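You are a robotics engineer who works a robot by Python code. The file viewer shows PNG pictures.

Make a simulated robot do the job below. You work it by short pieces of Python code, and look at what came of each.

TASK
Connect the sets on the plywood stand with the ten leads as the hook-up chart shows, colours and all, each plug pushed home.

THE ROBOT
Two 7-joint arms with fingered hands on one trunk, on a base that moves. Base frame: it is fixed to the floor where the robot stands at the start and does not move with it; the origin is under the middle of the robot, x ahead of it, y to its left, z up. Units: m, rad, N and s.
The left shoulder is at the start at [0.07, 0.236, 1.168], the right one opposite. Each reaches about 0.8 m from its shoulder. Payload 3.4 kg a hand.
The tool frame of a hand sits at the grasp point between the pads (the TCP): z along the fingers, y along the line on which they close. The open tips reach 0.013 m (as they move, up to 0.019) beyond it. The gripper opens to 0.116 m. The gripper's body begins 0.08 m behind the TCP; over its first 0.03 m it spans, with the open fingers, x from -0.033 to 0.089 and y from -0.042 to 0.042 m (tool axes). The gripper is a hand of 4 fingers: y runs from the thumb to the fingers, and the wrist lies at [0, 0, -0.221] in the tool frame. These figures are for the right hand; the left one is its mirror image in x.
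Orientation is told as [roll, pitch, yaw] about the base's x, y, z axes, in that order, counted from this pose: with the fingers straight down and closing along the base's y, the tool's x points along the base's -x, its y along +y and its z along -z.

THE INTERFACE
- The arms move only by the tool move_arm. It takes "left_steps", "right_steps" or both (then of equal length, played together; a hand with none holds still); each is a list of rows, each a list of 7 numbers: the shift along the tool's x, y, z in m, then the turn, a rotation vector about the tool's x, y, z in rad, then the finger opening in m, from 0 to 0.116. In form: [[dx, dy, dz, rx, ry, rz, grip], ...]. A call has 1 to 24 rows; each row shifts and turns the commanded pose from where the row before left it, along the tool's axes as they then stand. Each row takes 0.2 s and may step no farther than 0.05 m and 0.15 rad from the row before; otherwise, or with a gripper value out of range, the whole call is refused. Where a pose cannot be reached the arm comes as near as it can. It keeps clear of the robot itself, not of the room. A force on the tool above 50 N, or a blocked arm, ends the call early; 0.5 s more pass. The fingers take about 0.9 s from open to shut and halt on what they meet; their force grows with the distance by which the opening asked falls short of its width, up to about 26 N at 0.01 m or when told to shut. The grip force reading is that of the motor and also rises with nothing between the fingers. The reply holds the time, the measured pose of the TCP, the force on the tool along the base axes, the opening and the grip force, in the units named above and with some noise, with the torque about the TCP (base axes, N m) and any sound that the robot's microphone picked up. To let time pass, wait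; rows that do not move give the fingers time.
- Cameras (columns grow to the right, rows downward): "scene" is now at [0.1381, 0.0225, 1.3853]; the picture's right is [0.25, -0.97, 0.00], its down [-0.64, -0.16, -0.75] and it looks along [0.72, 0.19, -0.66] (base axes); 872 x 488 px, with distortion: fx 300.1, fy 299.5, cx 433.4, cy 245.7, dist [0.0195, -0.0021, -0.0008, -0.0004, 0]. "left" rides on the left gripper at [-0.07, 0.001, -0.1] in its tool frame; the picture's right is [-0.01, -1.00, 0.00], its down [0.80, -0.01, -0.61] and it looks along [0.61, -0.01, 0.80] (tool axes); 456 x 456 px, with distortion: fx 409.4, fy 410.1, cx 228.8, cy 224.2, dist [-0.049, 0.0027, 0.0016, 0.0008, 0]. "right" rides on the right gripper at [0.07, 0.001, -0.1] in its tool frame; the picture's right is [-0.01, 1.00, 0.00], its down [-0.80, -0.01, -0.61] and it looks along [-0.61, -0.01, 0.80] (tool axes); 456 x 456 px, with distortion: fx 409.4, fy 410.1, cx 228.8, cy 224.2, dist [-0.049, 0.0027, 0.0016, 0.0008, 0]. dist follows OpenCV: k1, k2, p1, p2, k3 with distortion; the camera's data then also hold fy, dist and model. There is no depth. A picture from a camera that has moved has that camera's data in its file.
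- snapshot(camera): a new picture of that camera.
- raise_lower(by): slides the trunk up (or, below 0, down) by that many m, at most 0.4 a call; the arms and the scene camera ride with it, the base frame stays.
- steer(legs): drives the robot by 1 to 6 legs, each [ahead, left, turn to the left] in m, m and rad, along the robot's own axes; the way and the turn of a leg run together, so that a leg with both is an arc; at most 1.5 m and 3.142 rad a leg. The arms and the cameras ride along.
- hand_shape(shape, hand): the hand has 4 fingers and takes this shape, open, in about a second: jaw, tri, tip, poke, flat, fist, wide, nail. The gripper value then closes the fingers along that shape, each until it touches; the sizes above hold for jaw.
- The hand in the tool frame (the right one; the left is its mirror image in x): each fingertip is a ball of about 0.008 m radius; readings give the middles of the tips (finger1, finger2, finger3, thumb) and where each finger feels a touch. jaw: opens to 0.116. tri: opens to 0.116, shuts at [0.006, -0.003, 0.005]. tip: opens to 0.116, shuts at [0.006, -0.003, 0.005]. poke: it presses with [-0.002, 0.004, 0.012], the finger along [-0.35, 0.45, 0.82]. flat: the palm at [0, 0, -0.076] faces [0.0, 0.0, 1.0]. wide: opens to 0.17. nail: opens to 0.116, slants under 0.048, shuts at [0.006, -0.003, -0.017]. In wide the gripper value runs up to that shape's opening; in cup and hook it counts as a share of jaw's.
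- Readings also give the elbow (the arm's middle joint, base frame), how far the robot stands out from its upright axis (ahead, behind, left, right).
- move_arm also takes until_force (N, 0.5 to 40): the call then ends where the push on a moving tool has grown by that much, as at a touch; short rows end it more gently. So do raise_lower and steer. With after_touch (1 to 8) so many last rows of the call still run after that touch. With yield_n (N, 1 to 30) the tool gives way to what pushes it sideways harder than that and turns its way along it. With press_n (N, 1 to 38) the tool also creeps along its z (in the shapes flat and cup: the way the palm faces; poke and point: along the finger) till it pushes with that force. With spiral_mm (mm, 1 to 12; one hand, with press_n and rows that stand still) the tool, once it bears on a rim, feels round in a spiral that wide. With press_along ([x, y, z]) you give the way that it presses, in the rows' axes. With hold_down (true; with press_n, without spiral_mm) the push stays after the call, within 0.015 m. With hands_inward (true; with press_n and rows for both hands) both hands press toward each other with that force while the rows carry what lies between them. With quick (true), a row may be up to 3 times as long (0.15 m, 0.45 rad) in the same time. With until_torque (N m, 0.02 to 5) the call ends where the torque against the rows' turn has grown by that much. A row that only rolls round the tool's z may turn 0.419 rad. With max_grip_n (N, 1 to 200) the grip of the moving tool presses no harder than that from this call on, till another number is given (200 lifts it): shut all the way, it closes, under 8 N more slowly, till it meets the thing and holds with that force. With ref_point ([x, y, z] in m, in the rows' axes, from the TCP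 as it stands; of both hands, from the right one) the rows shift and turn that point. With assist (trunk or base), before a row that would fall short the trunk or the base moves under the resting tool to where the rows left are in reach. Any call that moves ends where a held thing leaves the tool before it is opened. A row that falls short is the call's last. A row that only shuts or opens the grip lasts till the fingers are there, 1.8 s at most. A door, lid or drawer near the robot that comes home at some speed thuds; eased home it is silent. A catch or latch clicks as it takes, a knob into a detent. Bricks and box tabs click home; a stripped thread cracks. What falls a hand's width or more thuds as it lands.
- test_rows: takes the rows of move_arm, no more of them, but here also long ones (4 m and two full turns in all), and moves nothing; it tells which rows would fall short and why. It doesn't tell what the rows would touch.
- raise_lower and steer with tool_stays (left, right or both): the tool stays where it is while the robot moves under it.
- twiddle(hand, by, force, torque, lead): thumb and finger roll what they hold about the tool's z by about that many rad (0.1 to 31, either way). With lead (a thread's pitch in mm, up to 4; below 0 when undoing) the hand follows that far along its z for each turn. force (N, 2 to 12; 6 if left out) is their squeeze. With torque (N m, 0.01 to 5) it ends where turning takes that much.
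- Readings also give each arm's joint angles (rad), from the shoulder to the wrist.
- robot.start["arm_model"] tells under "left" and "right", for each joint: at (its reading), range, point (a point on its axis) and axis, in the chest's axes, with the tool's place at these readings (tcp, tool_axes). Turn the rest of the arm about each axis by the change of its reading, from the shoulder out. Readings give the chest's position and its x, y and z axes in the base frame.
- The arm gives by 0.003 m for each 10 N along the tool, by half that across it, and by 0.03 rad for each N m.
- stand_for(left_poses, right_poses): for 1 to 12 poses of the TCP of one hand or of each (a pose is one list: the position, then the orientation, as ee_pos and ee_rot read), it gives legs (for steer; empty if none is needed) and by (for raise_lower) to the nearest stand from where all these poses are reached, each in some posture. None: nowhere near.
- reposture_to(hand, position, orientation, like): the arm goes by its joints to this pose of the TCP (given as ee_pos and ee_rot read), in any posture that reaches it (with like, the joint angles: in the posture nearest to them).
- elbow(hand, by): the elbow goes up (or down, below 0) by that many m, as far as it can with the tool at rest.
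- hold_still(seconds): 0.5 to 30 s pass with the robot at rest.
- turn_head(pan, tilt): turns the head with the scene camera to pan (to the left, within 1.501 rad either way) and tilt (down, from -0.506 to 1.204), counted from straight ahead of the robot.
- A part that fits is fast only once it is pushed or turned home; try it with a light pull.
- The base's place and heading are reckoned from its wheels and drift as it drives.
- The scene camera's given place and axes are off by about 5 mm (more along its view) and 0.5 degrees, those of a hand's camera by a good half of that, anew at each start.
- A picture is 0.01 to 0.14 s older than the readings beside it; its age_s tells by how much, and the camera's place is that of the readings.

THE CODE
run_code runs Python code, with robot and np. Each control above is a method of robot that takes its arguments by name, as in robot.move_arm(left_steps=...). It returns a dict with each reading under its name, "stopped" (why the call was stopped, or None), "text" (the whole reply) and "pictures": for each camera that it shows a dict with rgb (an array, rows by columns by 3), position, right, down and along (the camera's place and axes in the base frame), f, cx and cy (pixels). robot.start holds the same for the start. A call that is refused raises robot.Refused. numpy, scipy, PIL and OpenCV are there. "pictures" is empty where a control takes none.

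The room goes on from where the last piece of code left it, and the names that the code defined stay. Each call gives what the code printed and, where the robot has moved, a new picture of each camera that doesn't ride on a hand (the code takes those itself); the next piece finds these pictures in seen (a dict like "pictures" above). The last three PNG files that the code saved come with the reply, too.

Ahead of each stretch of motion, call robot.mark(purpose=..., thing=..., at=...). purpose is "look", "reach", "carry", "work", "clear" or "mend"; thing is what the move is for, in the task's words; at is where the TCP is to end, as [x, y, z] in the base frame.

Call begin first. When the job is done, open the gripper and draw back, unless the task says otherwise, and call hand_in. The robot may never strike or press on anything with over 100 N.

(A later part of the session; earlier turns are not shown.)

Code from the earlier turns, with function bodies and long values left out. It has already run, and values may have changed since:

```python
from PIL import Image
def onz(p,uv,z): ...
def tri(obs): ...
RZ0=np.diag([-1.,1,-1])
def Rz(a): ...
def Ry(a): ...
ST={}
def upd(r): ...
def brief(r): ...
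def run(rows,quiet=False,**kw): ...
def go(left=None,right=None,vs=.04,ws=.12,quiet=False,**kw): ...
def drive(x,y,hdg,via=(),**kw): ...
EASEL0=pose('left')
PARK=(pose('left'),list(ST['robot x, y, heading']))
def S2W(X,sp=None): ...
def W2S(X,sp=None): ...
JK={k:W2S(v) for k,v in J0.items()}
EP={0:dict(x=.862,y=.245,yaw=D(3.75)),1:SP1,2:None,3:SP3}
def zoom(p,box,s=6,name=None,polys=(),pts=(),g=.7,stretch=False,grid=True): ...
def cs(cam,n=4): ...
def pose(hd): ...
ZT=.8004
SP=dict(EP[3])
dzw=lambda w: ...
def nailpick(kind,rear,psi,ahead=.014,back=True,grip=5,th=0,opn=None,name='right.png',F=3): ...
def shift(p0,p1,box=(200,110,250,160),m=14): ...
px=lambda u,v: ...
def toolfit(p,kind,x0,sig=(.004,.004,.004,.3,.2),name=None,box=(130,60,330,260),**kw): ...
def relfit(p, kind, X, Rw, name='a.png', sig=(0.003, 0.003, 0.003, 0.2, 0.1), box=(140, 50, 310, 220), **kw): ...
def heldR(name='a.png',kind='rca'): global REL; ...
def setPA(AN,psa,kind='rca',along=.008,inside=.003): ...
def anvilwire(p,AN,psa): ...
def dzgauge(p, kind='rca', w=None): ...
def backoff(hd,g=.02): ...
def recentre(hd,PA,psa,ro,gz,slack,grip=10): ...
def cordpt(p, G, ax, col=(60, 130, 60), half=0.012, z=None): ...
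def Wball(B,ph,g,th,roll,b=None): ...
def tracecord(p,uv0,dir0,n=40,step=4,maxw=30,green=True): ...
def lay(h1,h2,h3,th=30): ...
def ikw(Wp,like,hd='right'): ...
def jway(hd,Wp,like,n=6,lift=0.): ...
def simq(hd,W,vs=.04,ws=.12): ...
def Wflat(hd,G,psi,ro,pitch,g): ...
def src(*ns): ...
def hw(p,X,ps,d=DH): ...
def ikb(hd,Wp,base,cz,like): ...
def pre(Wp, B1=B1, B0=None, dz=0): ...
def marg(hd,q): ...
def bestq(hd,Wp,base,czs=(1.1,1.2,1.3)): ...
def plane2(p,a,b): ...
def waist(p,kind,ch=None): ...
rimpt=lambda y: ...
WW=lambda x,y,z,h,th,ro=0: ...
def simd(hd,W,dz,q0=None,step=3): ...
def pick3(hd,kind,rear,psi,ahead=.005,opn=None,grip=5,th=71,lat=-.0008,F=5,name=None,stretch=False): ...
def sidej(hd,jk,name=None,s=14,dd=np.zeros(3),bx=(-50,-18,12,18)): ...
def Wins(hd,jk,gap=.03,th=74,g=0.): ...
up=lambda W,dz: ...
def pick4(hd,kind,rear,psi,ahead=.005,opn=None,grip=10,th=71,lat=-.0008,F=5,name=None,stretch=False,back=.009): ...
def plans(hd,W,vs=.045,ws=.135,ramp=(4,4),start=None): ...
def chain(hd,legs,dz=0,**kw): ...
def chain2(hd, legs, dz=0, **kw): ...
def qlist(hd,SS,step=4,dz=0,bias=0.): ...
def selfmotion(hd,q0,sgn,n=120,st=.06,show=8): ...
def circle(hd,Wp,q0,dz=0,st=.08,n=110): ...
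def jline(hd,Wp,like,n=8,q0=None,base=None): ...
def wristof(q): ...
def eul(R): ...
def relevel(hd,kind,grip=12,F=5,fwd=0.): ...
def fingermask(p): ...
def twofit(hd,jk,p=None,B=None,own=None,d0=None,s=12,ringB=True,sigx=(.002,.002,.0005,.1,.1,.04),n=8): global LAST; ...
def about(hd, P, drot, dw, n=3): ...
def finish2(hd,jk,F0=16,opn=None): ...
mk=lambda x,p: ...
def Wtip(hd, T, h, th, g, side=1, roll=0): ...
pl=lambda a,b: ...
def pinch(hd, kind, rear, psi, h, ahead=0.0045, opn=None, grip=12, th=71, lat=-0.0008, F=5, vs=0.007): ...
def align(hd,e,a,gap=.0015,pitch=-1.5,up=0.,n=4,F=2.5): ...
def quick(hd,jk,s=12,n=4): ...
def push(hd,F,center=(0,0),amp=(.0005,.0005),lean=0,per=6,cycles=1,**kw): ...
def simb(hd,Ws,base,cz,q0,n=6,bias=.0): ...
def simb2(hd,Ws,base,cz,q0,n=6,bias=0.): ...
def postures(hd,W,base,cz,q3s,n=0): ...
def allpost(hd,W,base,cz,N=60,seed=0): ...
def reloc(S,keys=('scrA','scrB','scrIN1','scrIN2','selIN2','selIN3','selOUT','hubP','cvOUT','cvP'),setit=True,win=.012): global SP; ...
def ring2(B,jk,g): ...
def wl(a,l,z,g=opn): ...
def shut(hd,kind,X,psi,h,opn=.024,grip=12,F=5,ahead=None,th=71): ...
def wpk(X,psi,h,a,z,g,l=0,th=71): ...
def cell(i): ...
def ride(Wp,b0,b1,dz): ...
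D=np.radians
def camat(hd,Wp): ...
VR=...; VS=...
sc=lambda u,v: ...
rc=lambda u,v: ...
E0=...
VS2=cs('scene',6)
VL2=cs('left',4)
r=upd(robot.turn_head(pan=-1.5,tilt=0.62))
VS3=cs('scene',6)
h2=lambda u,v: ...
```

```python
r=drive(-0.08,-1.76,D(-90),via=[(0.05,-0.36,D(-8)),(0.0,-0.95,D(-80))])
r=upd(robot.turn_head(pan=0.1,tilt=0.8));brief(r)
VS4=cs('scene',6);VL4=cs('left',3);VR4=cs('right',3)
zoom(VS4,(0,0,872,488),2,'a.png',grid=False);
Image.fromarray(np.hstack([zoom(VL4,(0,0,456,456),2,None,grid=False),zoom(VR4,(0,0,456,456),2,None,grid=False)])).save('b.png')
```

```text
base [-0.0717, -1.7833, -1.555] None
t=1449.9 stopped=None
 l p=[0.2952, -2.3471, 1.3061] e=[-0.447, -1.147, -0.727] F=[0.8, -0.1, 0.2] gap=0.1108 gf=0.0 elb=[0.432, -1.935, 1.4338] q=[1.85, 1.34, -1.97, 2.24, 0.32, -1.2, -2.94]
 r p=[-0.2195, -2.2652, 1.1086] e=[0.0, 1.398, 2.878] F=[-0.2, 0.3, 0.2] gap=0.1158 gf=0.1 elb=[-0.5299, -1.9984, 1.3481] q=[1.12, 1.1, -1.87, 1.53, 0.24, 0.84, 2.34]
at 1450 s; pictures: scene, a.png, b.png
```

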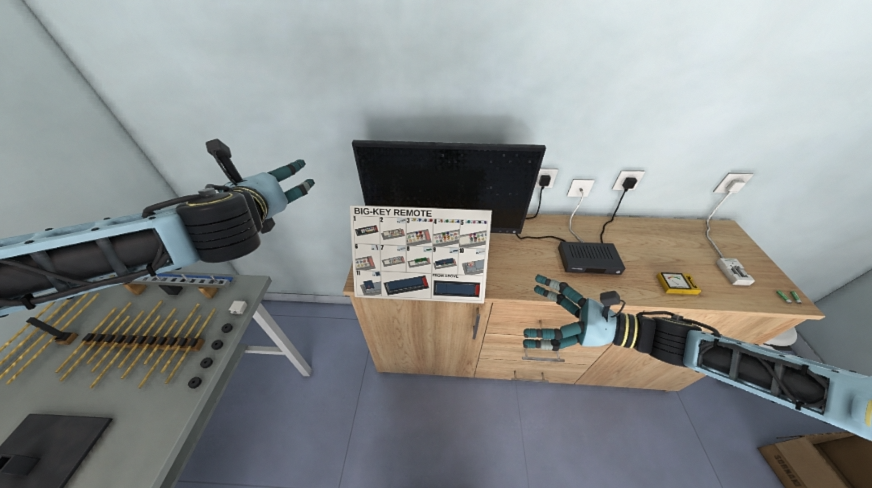

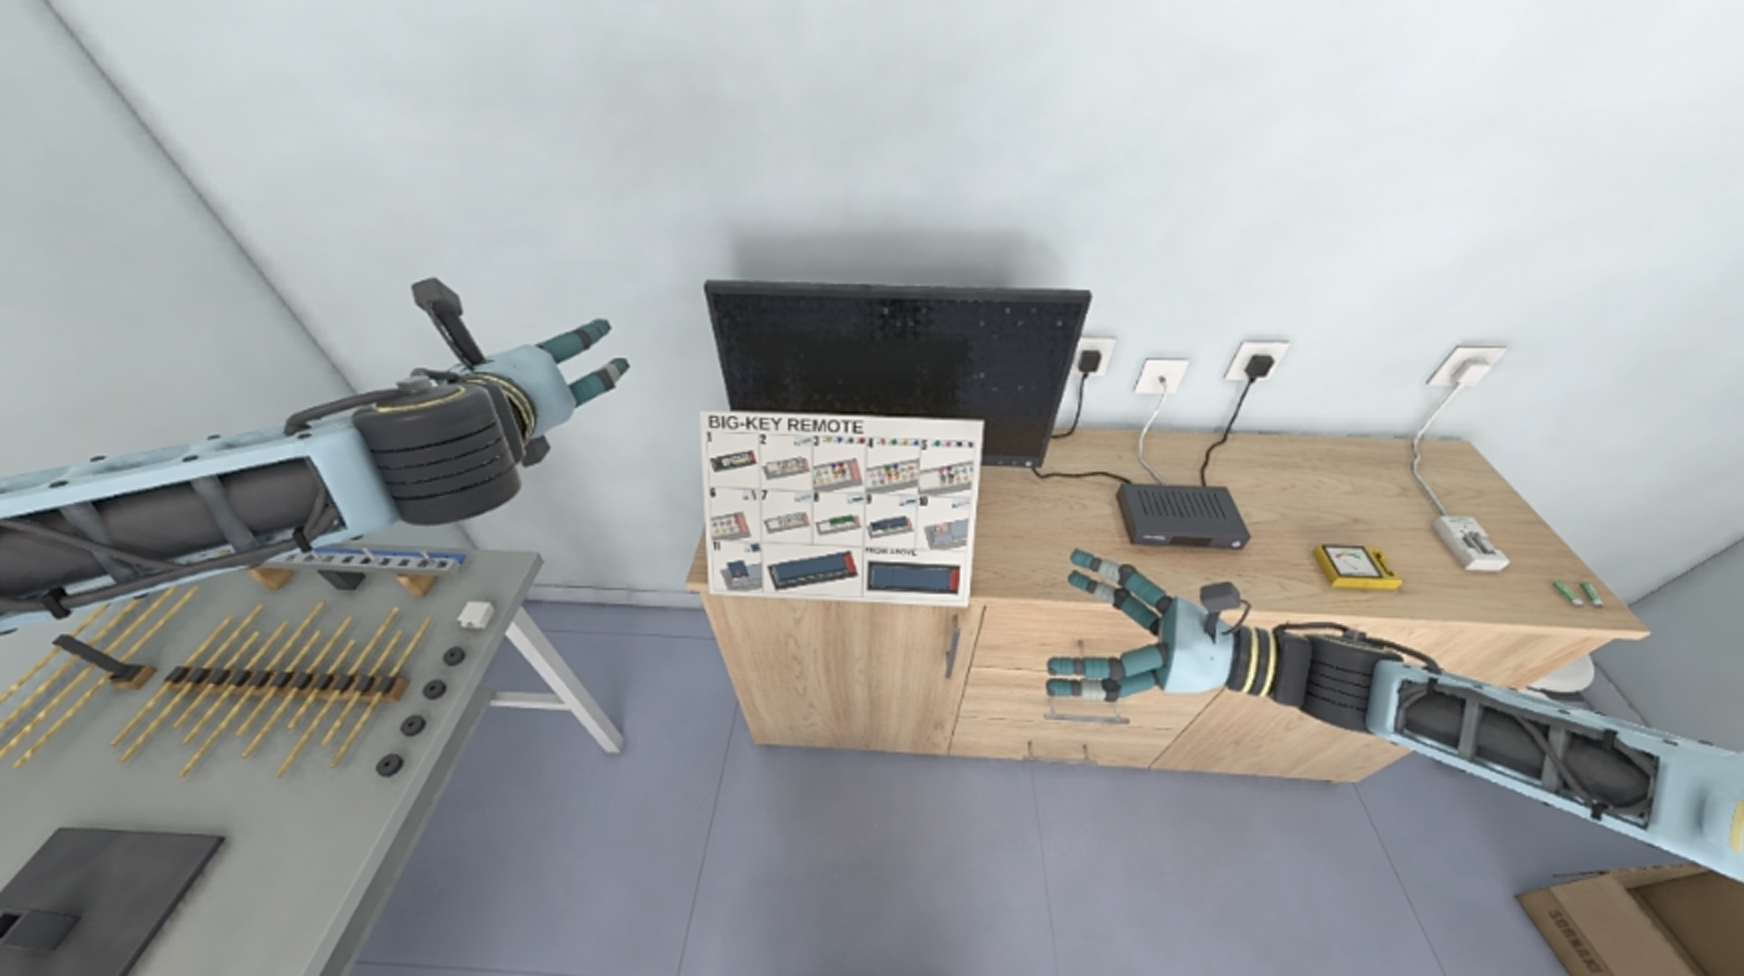

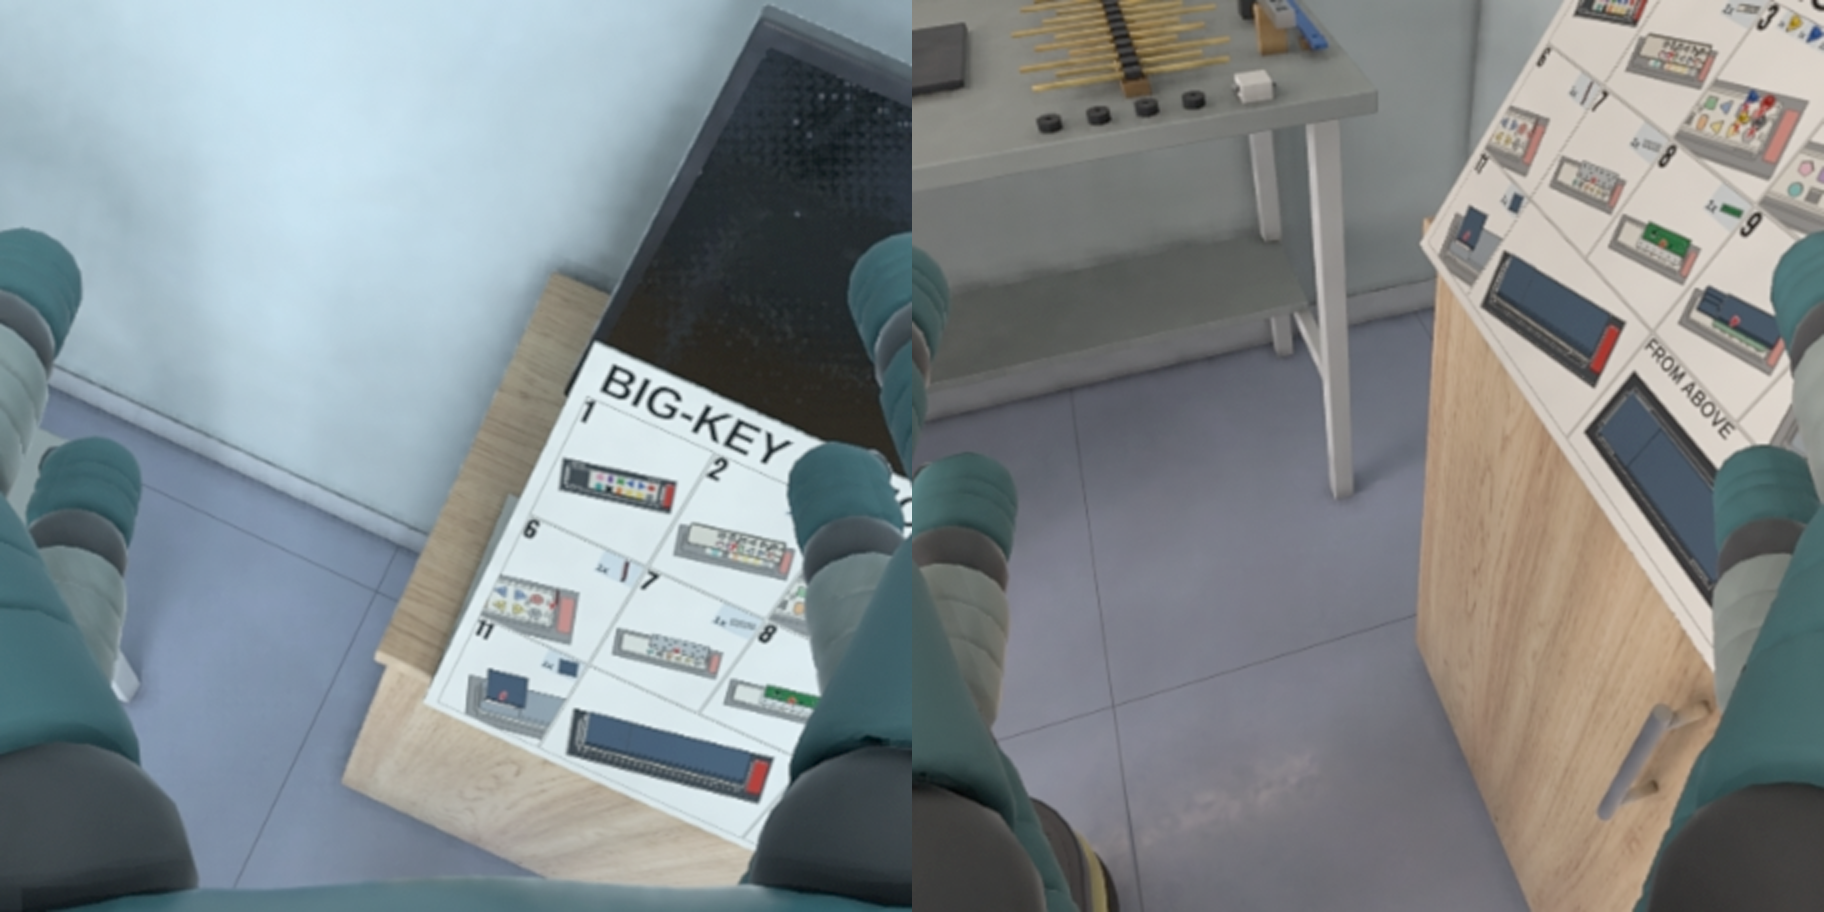

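```python
hr=lambda u,v:h2(u-912,v)
TL,e_=tri([(VS4,h2(701,412)),(VL4,h2(596,341))]);print('TL',TL,np.ravel(e_))
BL,e_=tri([(VS4,h2(710,593)),(VL4,h2(426,703)),(VR4,hr(1421,243))]);print('BL',BL,np.ravel(e_))
TV,e_=tri([(VS4,h2(706,284)),(VL4,h2(766,7))]);print('TV',TV,np.ravel(e_))
SB,e_=tri([(VS4,h2(688,582)),(VL4,h2(376,657))]);print('SB',SB,np.ravel(e_))
TR=onz(VS4,h2(984,421),TL[2]);BR=onz(VS4,h2(968,605),BL[2]);print(TR,BR,onz(VS4,h2(701,412),TL[2]),onz(VS4,h2(710,593),BL[2]),onz(VS4,h2(1090,293),TV[2]))
print(np.degrees(np.arctan2(*(TL-TR)[[1,0]])),np.degrees(np.arctan2(*(BL-BR)[[1,0]])),np.linalg.norm(TL-TR))
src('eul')
```

```text
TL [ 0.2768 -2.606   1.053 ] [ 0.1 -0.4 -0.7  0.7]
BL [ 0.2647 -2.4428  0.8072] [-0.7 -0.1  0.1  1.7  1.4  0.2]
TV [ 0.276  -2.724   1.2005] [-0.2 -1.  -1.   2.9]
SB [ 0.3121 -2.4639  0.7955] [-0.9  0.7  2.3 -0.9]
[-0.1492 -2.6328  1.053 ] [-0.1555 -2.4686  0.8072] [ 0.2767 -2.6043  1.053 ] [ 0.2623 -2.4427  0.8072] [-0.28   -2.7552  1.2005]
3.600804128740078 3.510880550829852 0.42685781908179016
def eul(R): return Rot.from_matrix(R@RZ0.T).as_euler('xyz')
at 1450 s; pictures: none, as the robot has not moved
```

```python
b1=ST['robot x, y, heading'];bt=(-0.16,-2.10,D(-87))
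Rp=Rz(D(-86.5))@Ry(D(18))@Rz(D(90))@RZ0
Pp=ride((np.array([0.062,-2.555,1.145]),Rp),bt,b1,0);print(Pp[0])
q1=jline('left',Pp,[1.5,.75,-1.68,1.55,-1.4,1.6,.85],n=10)
print(ST['left_shape'],ST['right_ee_pos'])
```

```text
[ 0.1335 -2.2461  1.145 ]
q1 [ 1.51  0.69 -1.68  1.47 -1.38  1.64  0.79] 0.0000
  G [ 0.29  -2.343  1.29 ] hdg -69 pitch -22 up [-0.3  0.3 -0.9] elb [ 0.43 -1.94  1.43]
  G [ 0.225 -2.388  1.322] hdg -85 pitch -13 up [-0.5  0.1 -0.8] elb [ 0.43 -1.95  1.43]
  G [ 0.155 -2.405  1.347] hdg -102 pitch -7 up [-0.7  0.2 -0.7] elb [ 0.42 -1.97  1.44]
  G [ 0.088 -2.398  1.355] hdg -118 pitch -5 up [-0.8  0.5 -0.5] elb [ 0.41 -1.99  1.43]
  G [ 0.033 -2.374  1.345] hdg -134 pitch -8 up [-0.7  0.7 -0.3] elb [ 0.4  -2.    1.43]
  G [-0.002 -2.342  1.317] hdg -148 pitch -16 up [-0.5  0.8 -0. ] elb [ 0.39 -2.02  1.43]
  G [-0.015 -2.31   1.278] hdg -161 pitch -27 up [-0.4  0.9  0.3] elb [ 0.38 -2.03  1.43]
  G [-0.007 -2.283  1.234] hdg -173 pitch -41 up [-0.5  0.7  0.5] elb [ 0.37 -2.05  1.42]
  G [ 0.02  -2.263  1.192] hdg 173 pitch -55 up [-0.7  0.5  0.5] elb [ 0.35 -2.06  1.42]
  G [ 0.063 -2.251  1.159] hdg 146 pitch -68 up [-0.9  0.3  0.4] elb [ 0.34 -2.07  1.41]
  G [ 0.115 -2.245  1.141] hdg 91 pitch -72 up [-1. -0.  0.] elb [ 0.32 -2.08  1.4 ]
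jaw [-0.2195, -2.2652, 1.1086]
at 1450 s; pictures: none, as the robot has not moved
```

```python
try:
    r=upd(robot.reposture_to(hand='left',position=Pp[0].tolist(),orientation=eul(Pp[1]).tolist(),like=q1.tolist()));brief(r)
    VL5=cs('left',3);zoom(VL5,(0,0,456,456),2,'b.png',grid=False);
except robot.Refused as ex: print('refused',ex)
```

```text
t=1453.4 stopped=None
 l p=[0.1332, -2.2453, 1.1458] e=[0.313, -0.001, 0.027] F=[0.2, 0.1, 0.2] gap=0.1107 gf=0.0 elb=[0.3279, -2.0784, 1.3994] q=[1.5, 0.7, -1.66, 1.5, -1.39, 1.65, 0.81]
 r p=[-0.2213, -2.2645, 1.1086] e=[0.001, 1.399, 2.875] F=[0.3, -0.2, 0.2] gap=0.1158 gf=0.1 elb=[-0.5308, -1.993, 1.3466] q=[1.12, 1.1, -1.86, 1.54, 0.23, 0.83, 2.35]
at 1453 s; pictures: scene, b.png
```

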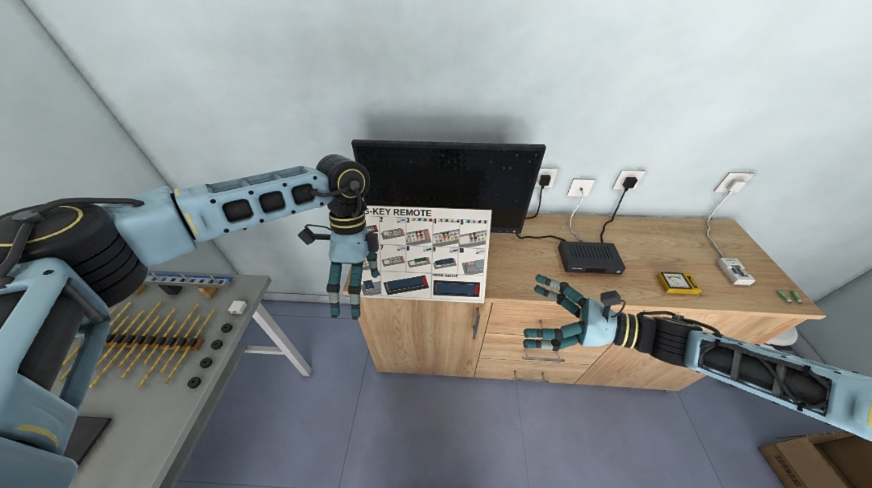

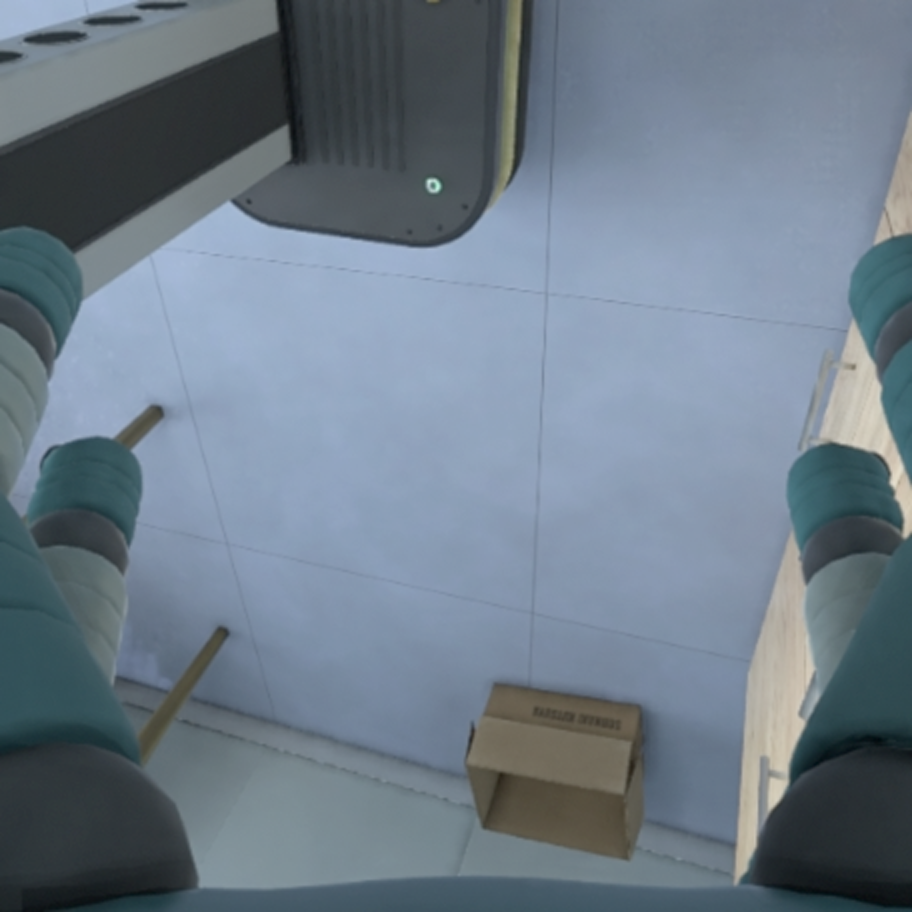

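```python
r=drive(*bt);brief(r)
VS6=cs('scene',6);VL6=cs('left',4);VR6=cs('right',4)
zoom(VS6,(150,100,650,450),3,'a.png',grid=False);
Image.fromarray(np.hstack([zoom(VL6,(0,0,456,456),2,None,grid=False),zoom(VR6,(0,0,456,456),2,None,grid=False)])).save('b.png')
```

```text
base [-0.1597, -2.1191, -1.519] None
t=1456.1 stopped=None
 l p=[0.0566, -2.5662, 1.147] e=[0.308, -0.002, 0.057] F=[0.4, -1.4, -1.0] gap=0.1107 gf=0.1 elb=[0.2482, -2.3957, 1.4009] q=[1.5, 0.7, -1.66, 1.5, -1.39, 1.65, 0.81]
 r p=[-0.2967, -2.5957, 1.1111] e=[0.013, 1.4, 2.919] F=[0.0, -0.5, 0.1] gap=0.1158 gf=0.1 elb=[-0.6164, -2.3356, 1.3475] q=[1.12, 1.1, -1.86, 1.54, 0.23, 0.83, 2.35]
at 1456 s; pictures: scene, a.png, b.png
```

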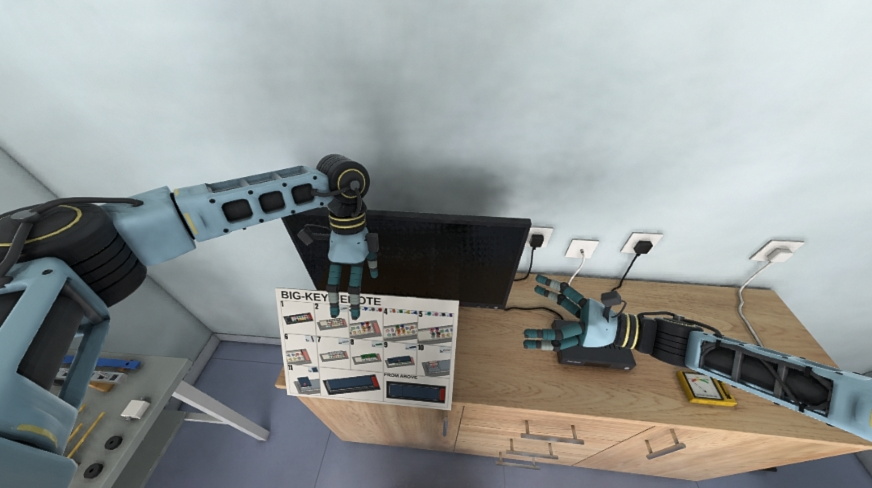

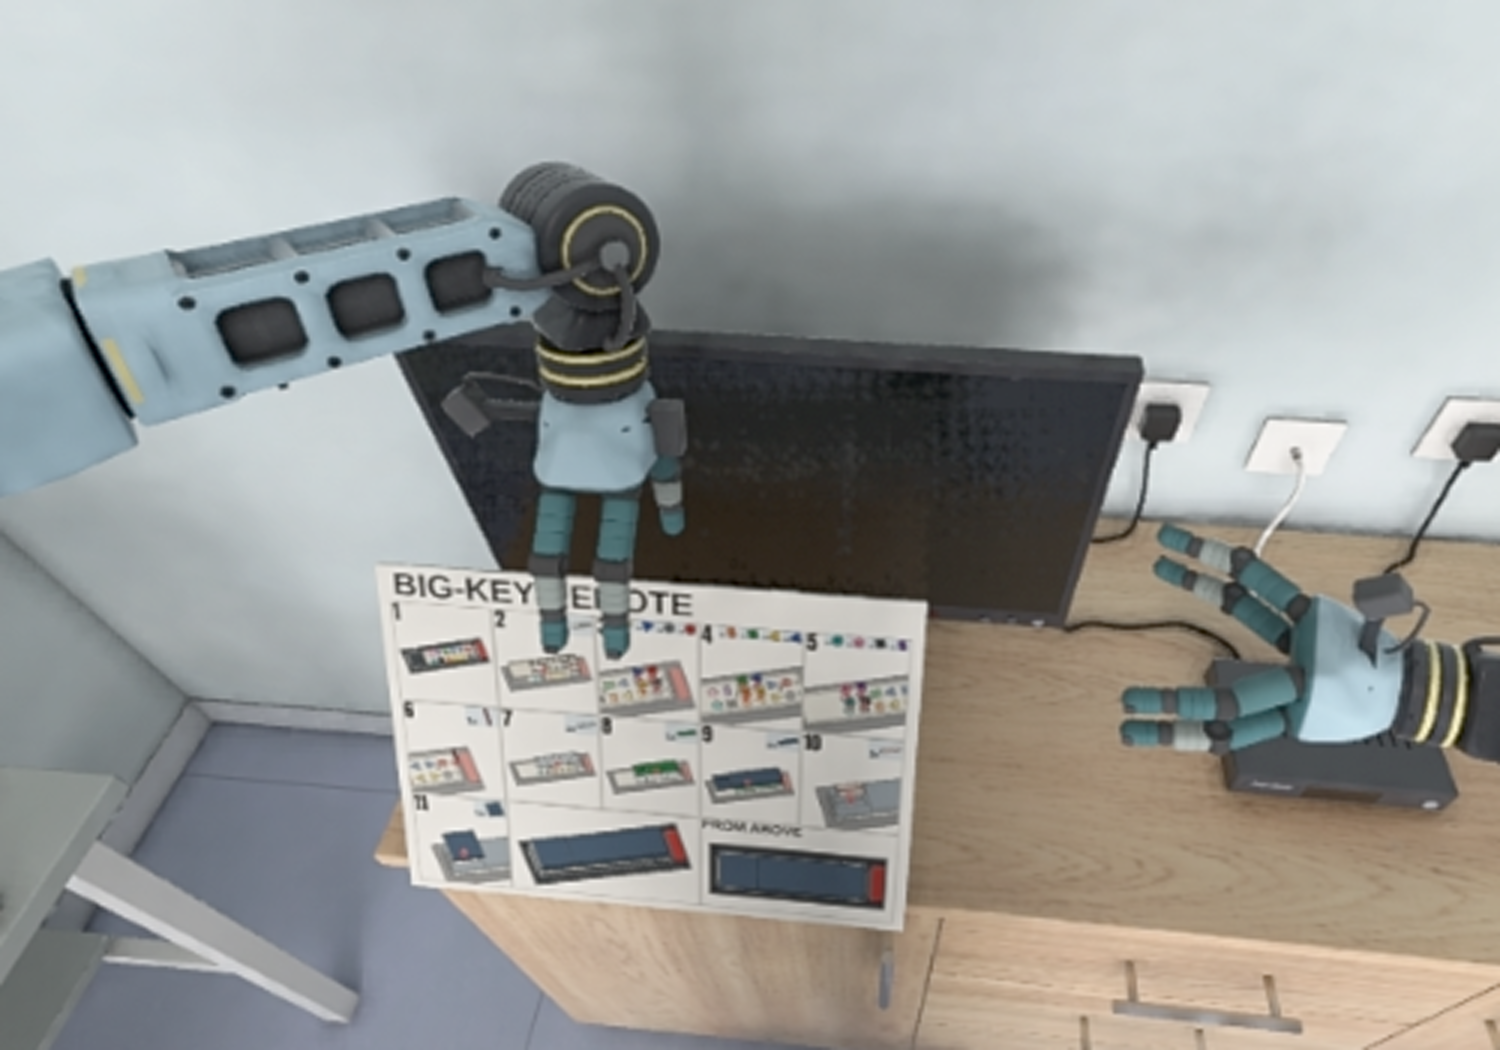

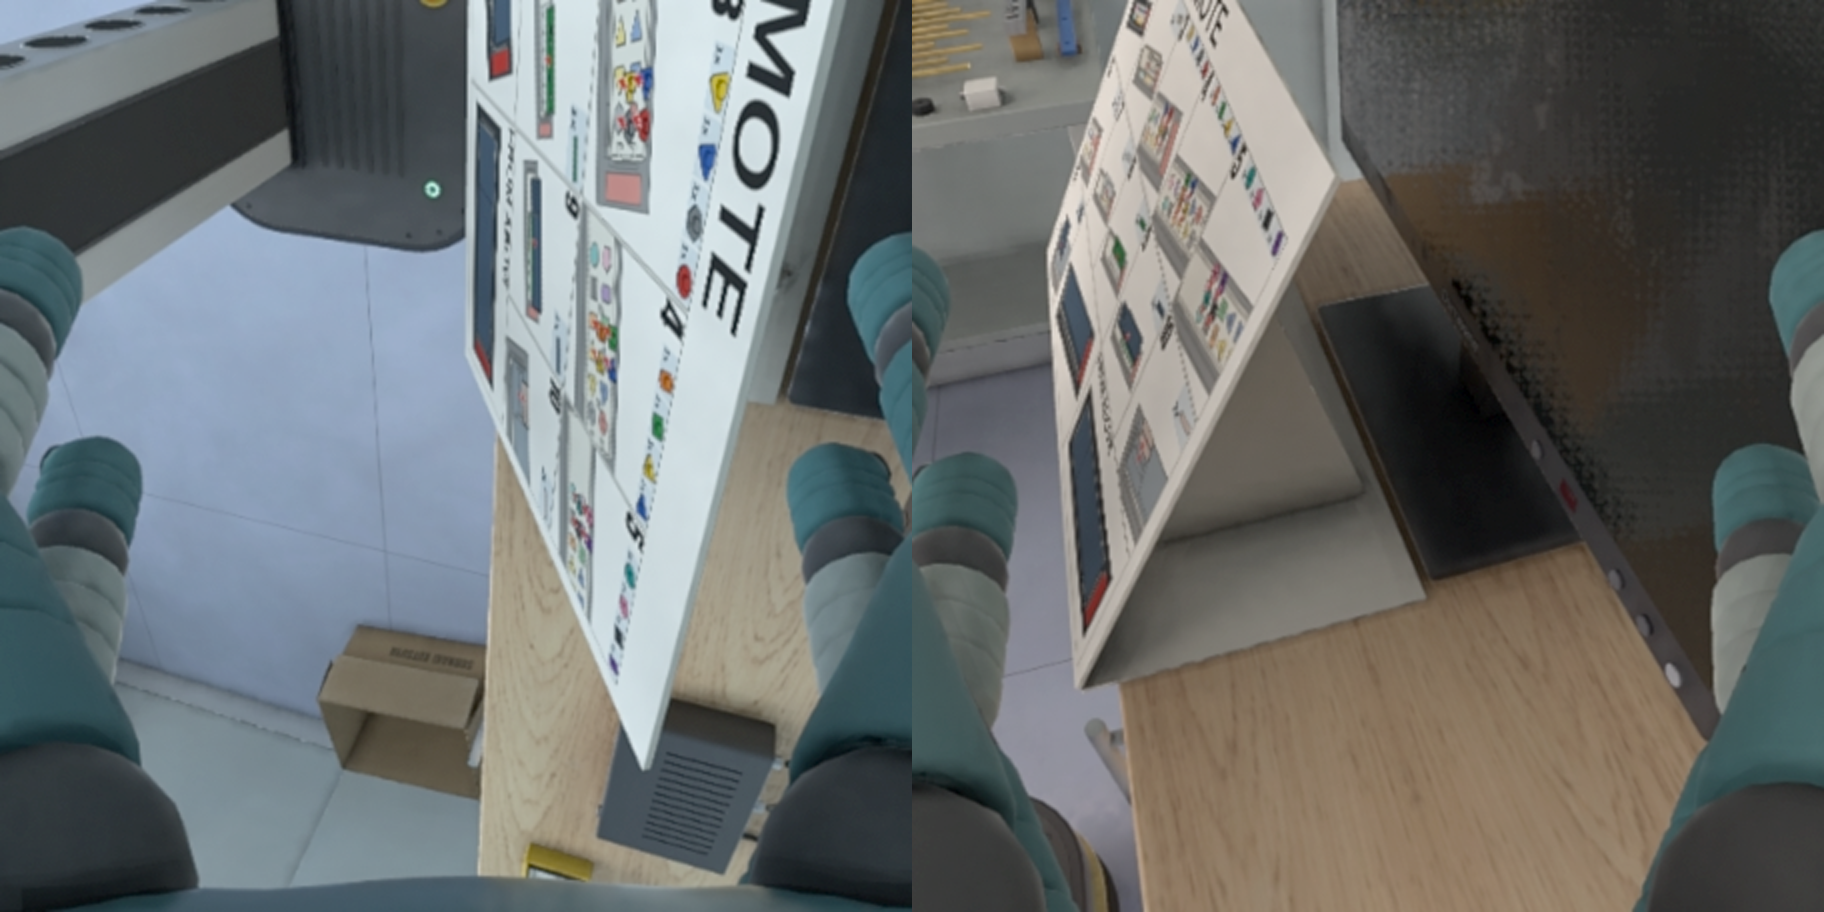

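```python
s3=lambda u,v:((u+.5)/3-.5+150,(v+.5)/3-.5+100)
TR,e_=tri([(VS6,s3(927,603)),(VL6,h2(643,769)),(VR6,hr(1334,177))]);print('TR',TR,np.ravel(e_))
BR,e_=tri([(VS6,s3(902,928)),(VL6,h2(466,352)),(VR6,hr(1076,686))]);print('BR',BR,np.ravel(e_))
BL,e_=tri([(VS6,s3(413,884)),(VR6,hr(1048,247))]);print('BL',BL,np.ravel(e_))
TL=onz(VS6,s3(376,564),TR[2]);print('TL',TL,onz(VS6,s3(927,603),TR[2]),onz(VL6,h2(815,0),TR[2]),onz(VR6,hr(1240,0),TR[2]))
RRc=onz(VR6,hr(1425,598),BR[2]-.002);print('rear corner',RRc,'gusset rear',onz(VR6,hr(1362,494),BR[2]),'TV foot',onz(VR6,hr(1434,578),BR[2]-.004),onz(VR6,hr(1588,545),BR[2]))
print(np.degrees(np.arctan2(*(TL-TR)[[1,0]])),np.linalg.norm(TL-TR))
print('sideboard edge',onz(VR6,hr(1119,686),BR[2]-.004))
```

```text
TR [-0.1438 -2.6232  1.0651] [-0.5  0.2 -2.5  0.3  3.5  0.2]
BR [-0.1515 -2.4741  0.8055] [-0.6  0.3 -0.6  0.9  1.4  0.4]
BL [ 0.2627 -2.4475  0.8112] [-0.  -0.4 -0.4  0.4]
TL [ 0.2742 -2.5971  1.0651] [-0.1448 -2.624   1.0651] [ 0.1075 -2.6061  1.0651] [ 0.0298 -2.6127  1.0651]
rear corner [-0.1407 -2.6635  0.8035] gusset rear [-0.0604 -2.6462  0.8055] TV foot [-0.1279 -2.6727  0.8015] [-0.13   -2.7661  0.8055]
3.571340339476188 0.4187304818194501
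sideboard edge [-0.1535 -2.4938  0.8015]
at 1456 s; pictures: none, as the robot has not moved
```

```python
Rp=Rz(D(-86.4))@Ry(D(16))@Rz(D(90))@RZ0
W=[([0.062,-2.594,1.115],Rp,.055),([0.0645,-2.605,1.078],Rp,.048)]
r=go(left=W,vs=.02,quiet=True)
r=go(left=[([0.0645,-2.600,1.042],Rp,.036)],vs=.008,until_force=4)
VL7=cs('left',3);VR7=cs('right',3)
Image.fromarray(np.hstack([zoom(VL7,(0,0,456,456),2,None,grid=False),zoom(VR7,(0,0,456,456),2,None,grid=False)])).save('b.png')
```

```text
t=1459.9 stopped=None
 l p=[0.0647, -2.5979, 1.0429] e=[0.277, 0.002, 0.069] F=[-0.4, 0.1, -0.1] gap=0.0364 gf=0.0 elb=[0.2171, -2.4047, 1.3541] q=[1.33, 0.57, -1.71, 1.22, -1.5, 1.46, 0.66]
 r p=[-0.2966, -2.5983, 1.1093] e=[-0.001, 1.401, 2.909] F=[-0.2, -0.1, 1.1] gap=0.1158 gf=0.1 elb=[-0.6164, -2.3356, 1.3475] q=[1.12, 1.1, -1.86, 1.54, 0.23, 0.83, 2.35]
  >> left joints allow a turn about the tool's z of: [3.665, -2.269]
at 1460 s; pictures: scene, b.png
```

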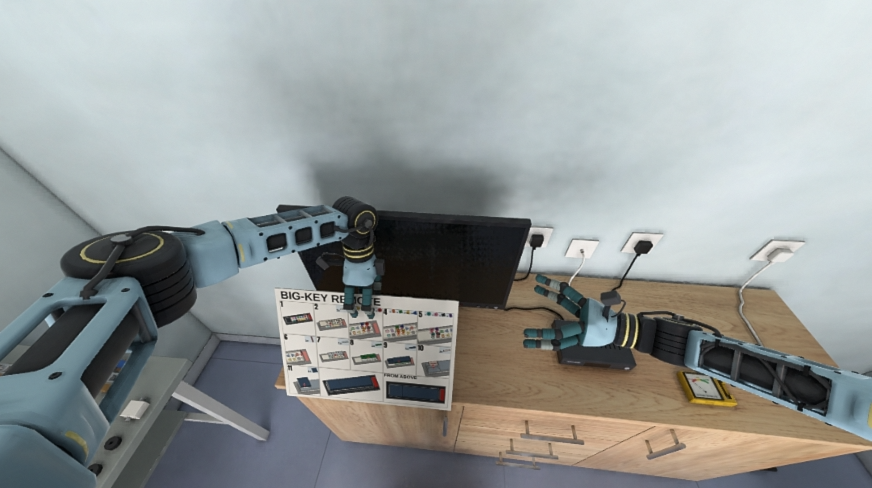

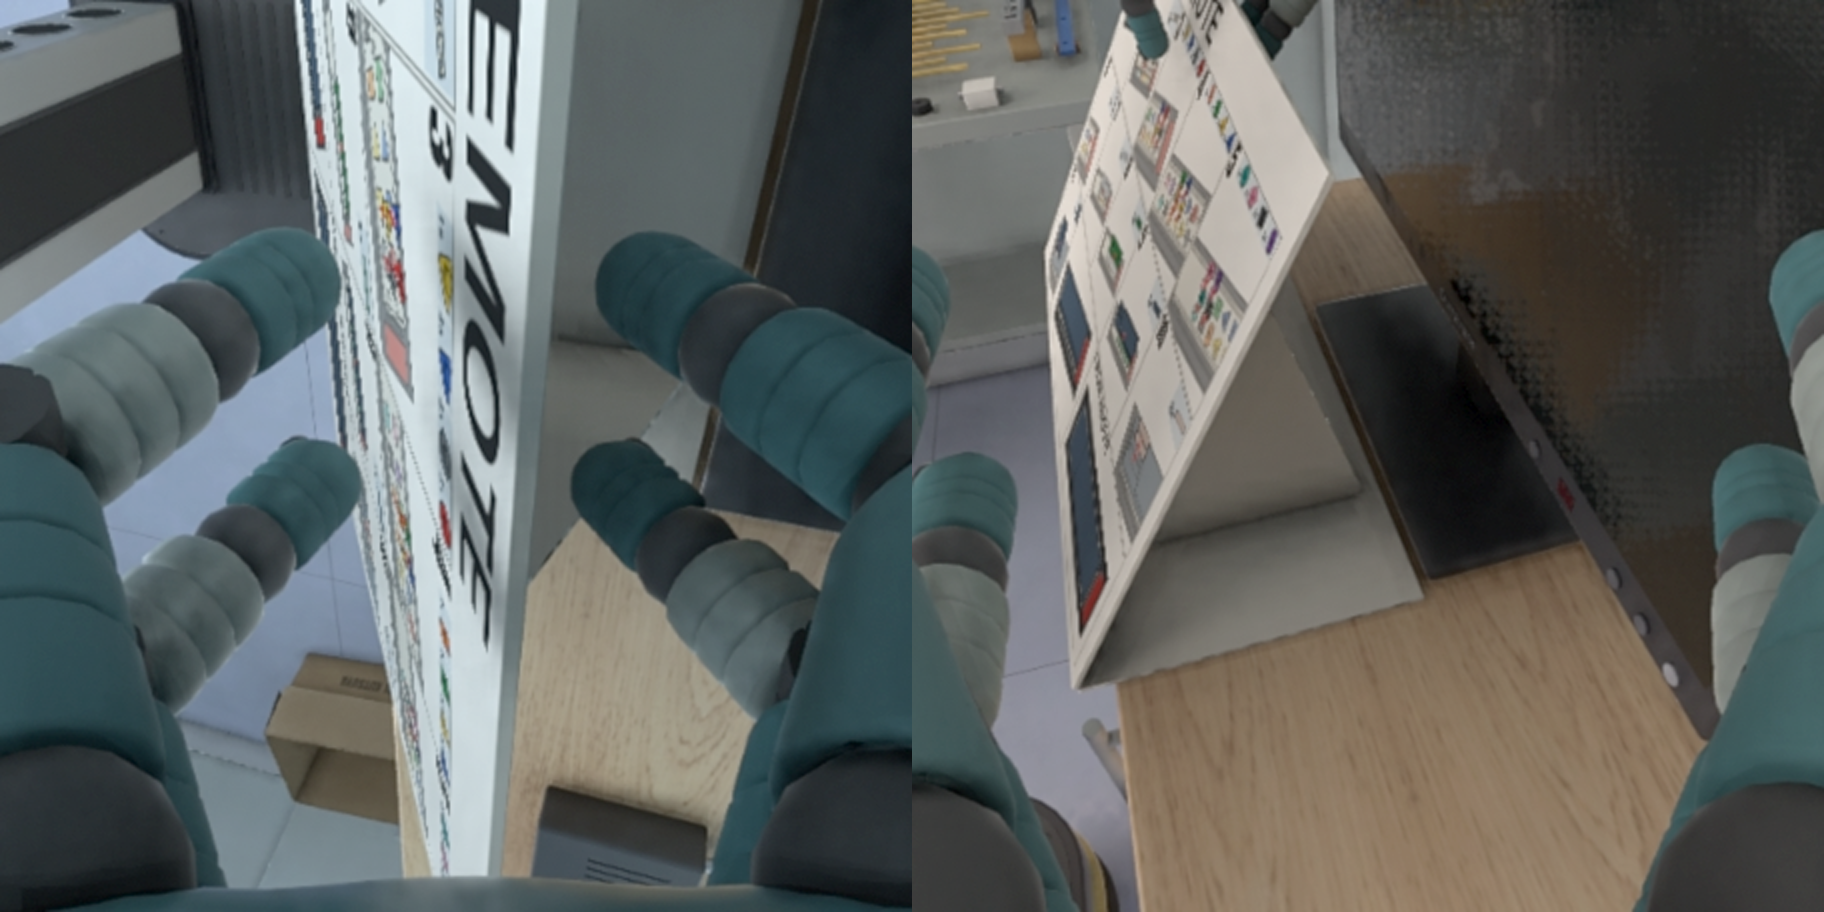

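```python
r=run({'left':[[0,0,0,0,0,0,0.0]]},max_grip_n=20)
VR8=cs('right',2)
EG=pose('left');print(EG[0])
if r['left_gripper_force']>12 and r['left_finger_gap']>.001:
    robot.mark(purpose='carry',thing='remote instruction easel, back to its place on the bench',at=[0.66,0.11,1.045])
    nb=Rz(D(-86.4))@[1,0,0];rad=.268;a0=D(26.4);piv=EG[0]-nb*rad*np.sin(a0)-np.array([0,0,rad*np.cos(a0)])
    wp=[(piv+nb*rad*np.sin(a_)+np.array([0,0,rad*np.cos(a_)+dz_]),Rp,0) for a_,dz_ in zip(D([21,15,9,4]),(.001,.003,.012,.035))]
    r=go(left=wp,vs=.008,until_force=9)
VR9=cs('right',3)
Image.fromarray(np.hstack([zoom(VR8,(0,0,456,456),2,None,grid=False),zoom(VR9,(0,0,456,456),2,None,grid=False)])).save('b.png')
```

```text
t=1462.2 stopped=None
 l p=[0.0648, -2.5976, 1.0412] e=[0.277, 0.0, 0.07] F=[-1.1, -0.4, 0.4] gap=0.0018 gf=20.1 elb=[0.2162, -2.4085, 1.3539] q=[1.33, 0.57, -1.71, 1.22, -1.49, 1.46, 0.66]
 r p=[-0.2965, -2.5983, 1.1093] e=[-0.001, 1.401, 2.907] F=[-0.7, -0.2, -0.3] gap=0.1158 gf=0.0 elb=[-0.6164, -2.3356, 1.3475] q=[1.12, 1.1, -1.86, 1.54, 0.23, 0.83, 2.35]
  >> left_mean force: [0.1, -0.06, -0.08] | left_touch: [[-0.0192, 0.0032, 0.0046], [0.0193, 0.0044, 0.0039], [0.0181, 0.0, 0.0033], [-0.018, 0.0001, 0.0024]] | right_mean force: [-0.16, 0.08, 0.08] | left joints allow a turn about the tool's z of: [3.665, -2.269]
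[ 0.065  -2.5995  1.041 ]
t=1467.7 stopped=None
 l p=[0.0601, -2.4983, 1.1028] e=[0.275, 0.001, 0.058] F=[-0.1, 0.9, -2.1] gap=0.0020 gf=20.2 elb=[0.2847, -2.3551, 1.384] q=[1.42, 0.89, -1.7, 1.86, -1.51, 1.52, 0.97]
 r p=[-0.2962, -2.5984, 1.1093] e=[-0.002, 1.397, 2.906] F=[0.8, -0.2, 0.0] gap=0.1158 gf=0.0 elb=[-0.6139, -2.3374, 1.3441] q=[1.12, 1.1, -1.86, 1.54, 0.23, 0.83, 2.35]
  >> left_touch: [[-0.018, 0.0029, 0.0046], [0.0193, 0.0035, 0.0028], [0.0181, 0.0003, 0.004], [-0.0193, 0.0001, 0.0032]] | left joints allow a turn about the tool's z of: [3.84, -1.92]
at 1468 s; pictures: scene, b.png
```

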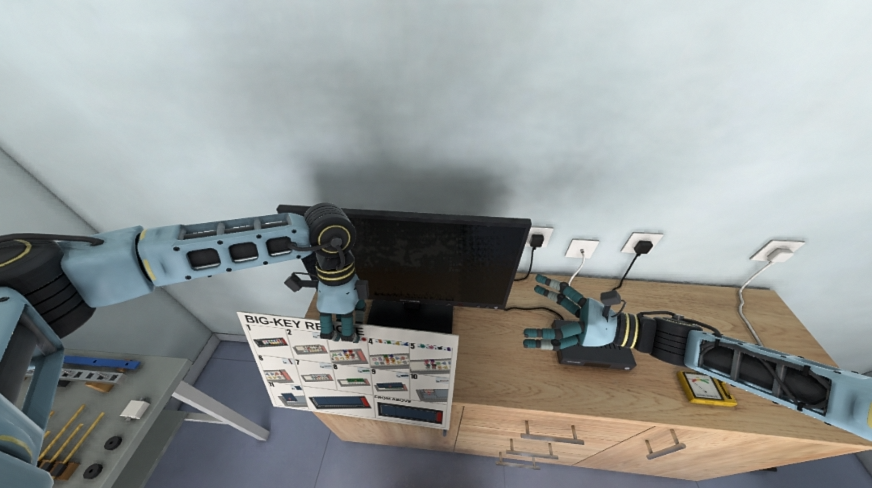

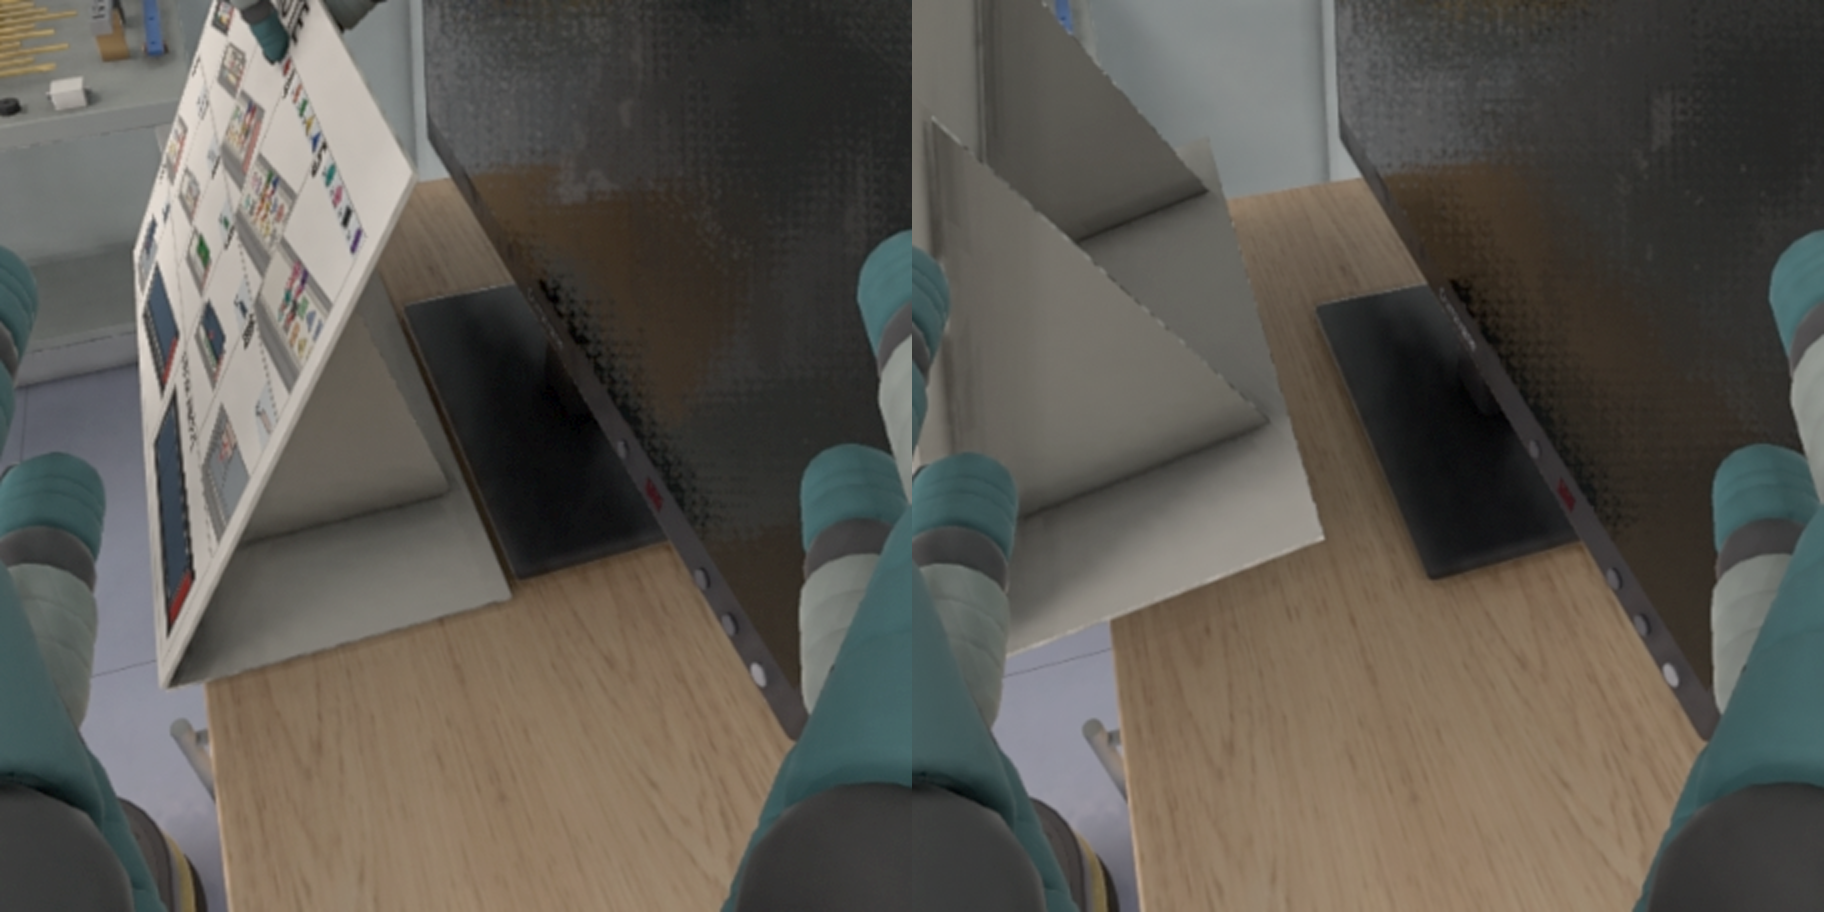

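```python
o,R=pose('left')
r=go(left=[(o+[0,-.005,.05],None,0)],vs=.015,quiet=True)
r=drive(0.03,-0.18,D(4),via=[(-0.17,-1.72,D(-84)),(-0.10,-1.05,D(-10))])
r=upd(robot.turn_head(pan=0.15,tilt=0.9));brief(r)
VS10=cs('scene',6);VR10=cs('right',4);VL10=cs('left',3)
zoom(VS10,(0,0,872,488),2,'a.png',grid=False);
Image.fromarray(np.hstack([zoom(VL10,(0,0,456,456),2,None,grid=False),zoom(VR10,(0,0,456,456),2,None,grid=False)])).save('b.png')
```

```text
base [0.0798, -0.1471, 0.04] None
t=1481.4 stopped=None
 l p=[0.469, 0.0731, 1.1535] e=[0.277, -0.008, 1.628] F=[-0.9, -0.4, -3.1] gap=0.0019 gf=20.4 elb=[0.3248, 0.3034, 1.4077] q=[1.52, 0.9, -1.66, 1.88, -1.42, 1.61, 0.99]
 r p=[0.5637, -0.2815, 1.1096] e=[0.001, 1.4, -1.809] F=[-0.4, 1.4, 0.1] gap=0.1158 gf=0.3 elb=[0.3006, -0.6003, 1.3466] q=[1.12, 1.1, -1.86, 1.54, 0.23, 0.83, 2.35]
  >> left_touch: [[-0.0172, 0.0024, 0.0035], [0.0186, 0.0035, 0.0034], [0.0182, 0.0009, 0.0042], [-0.0187, -0.0011, 0.0032]]
at 1481 s; pictures: scene, a.png, b.png
```

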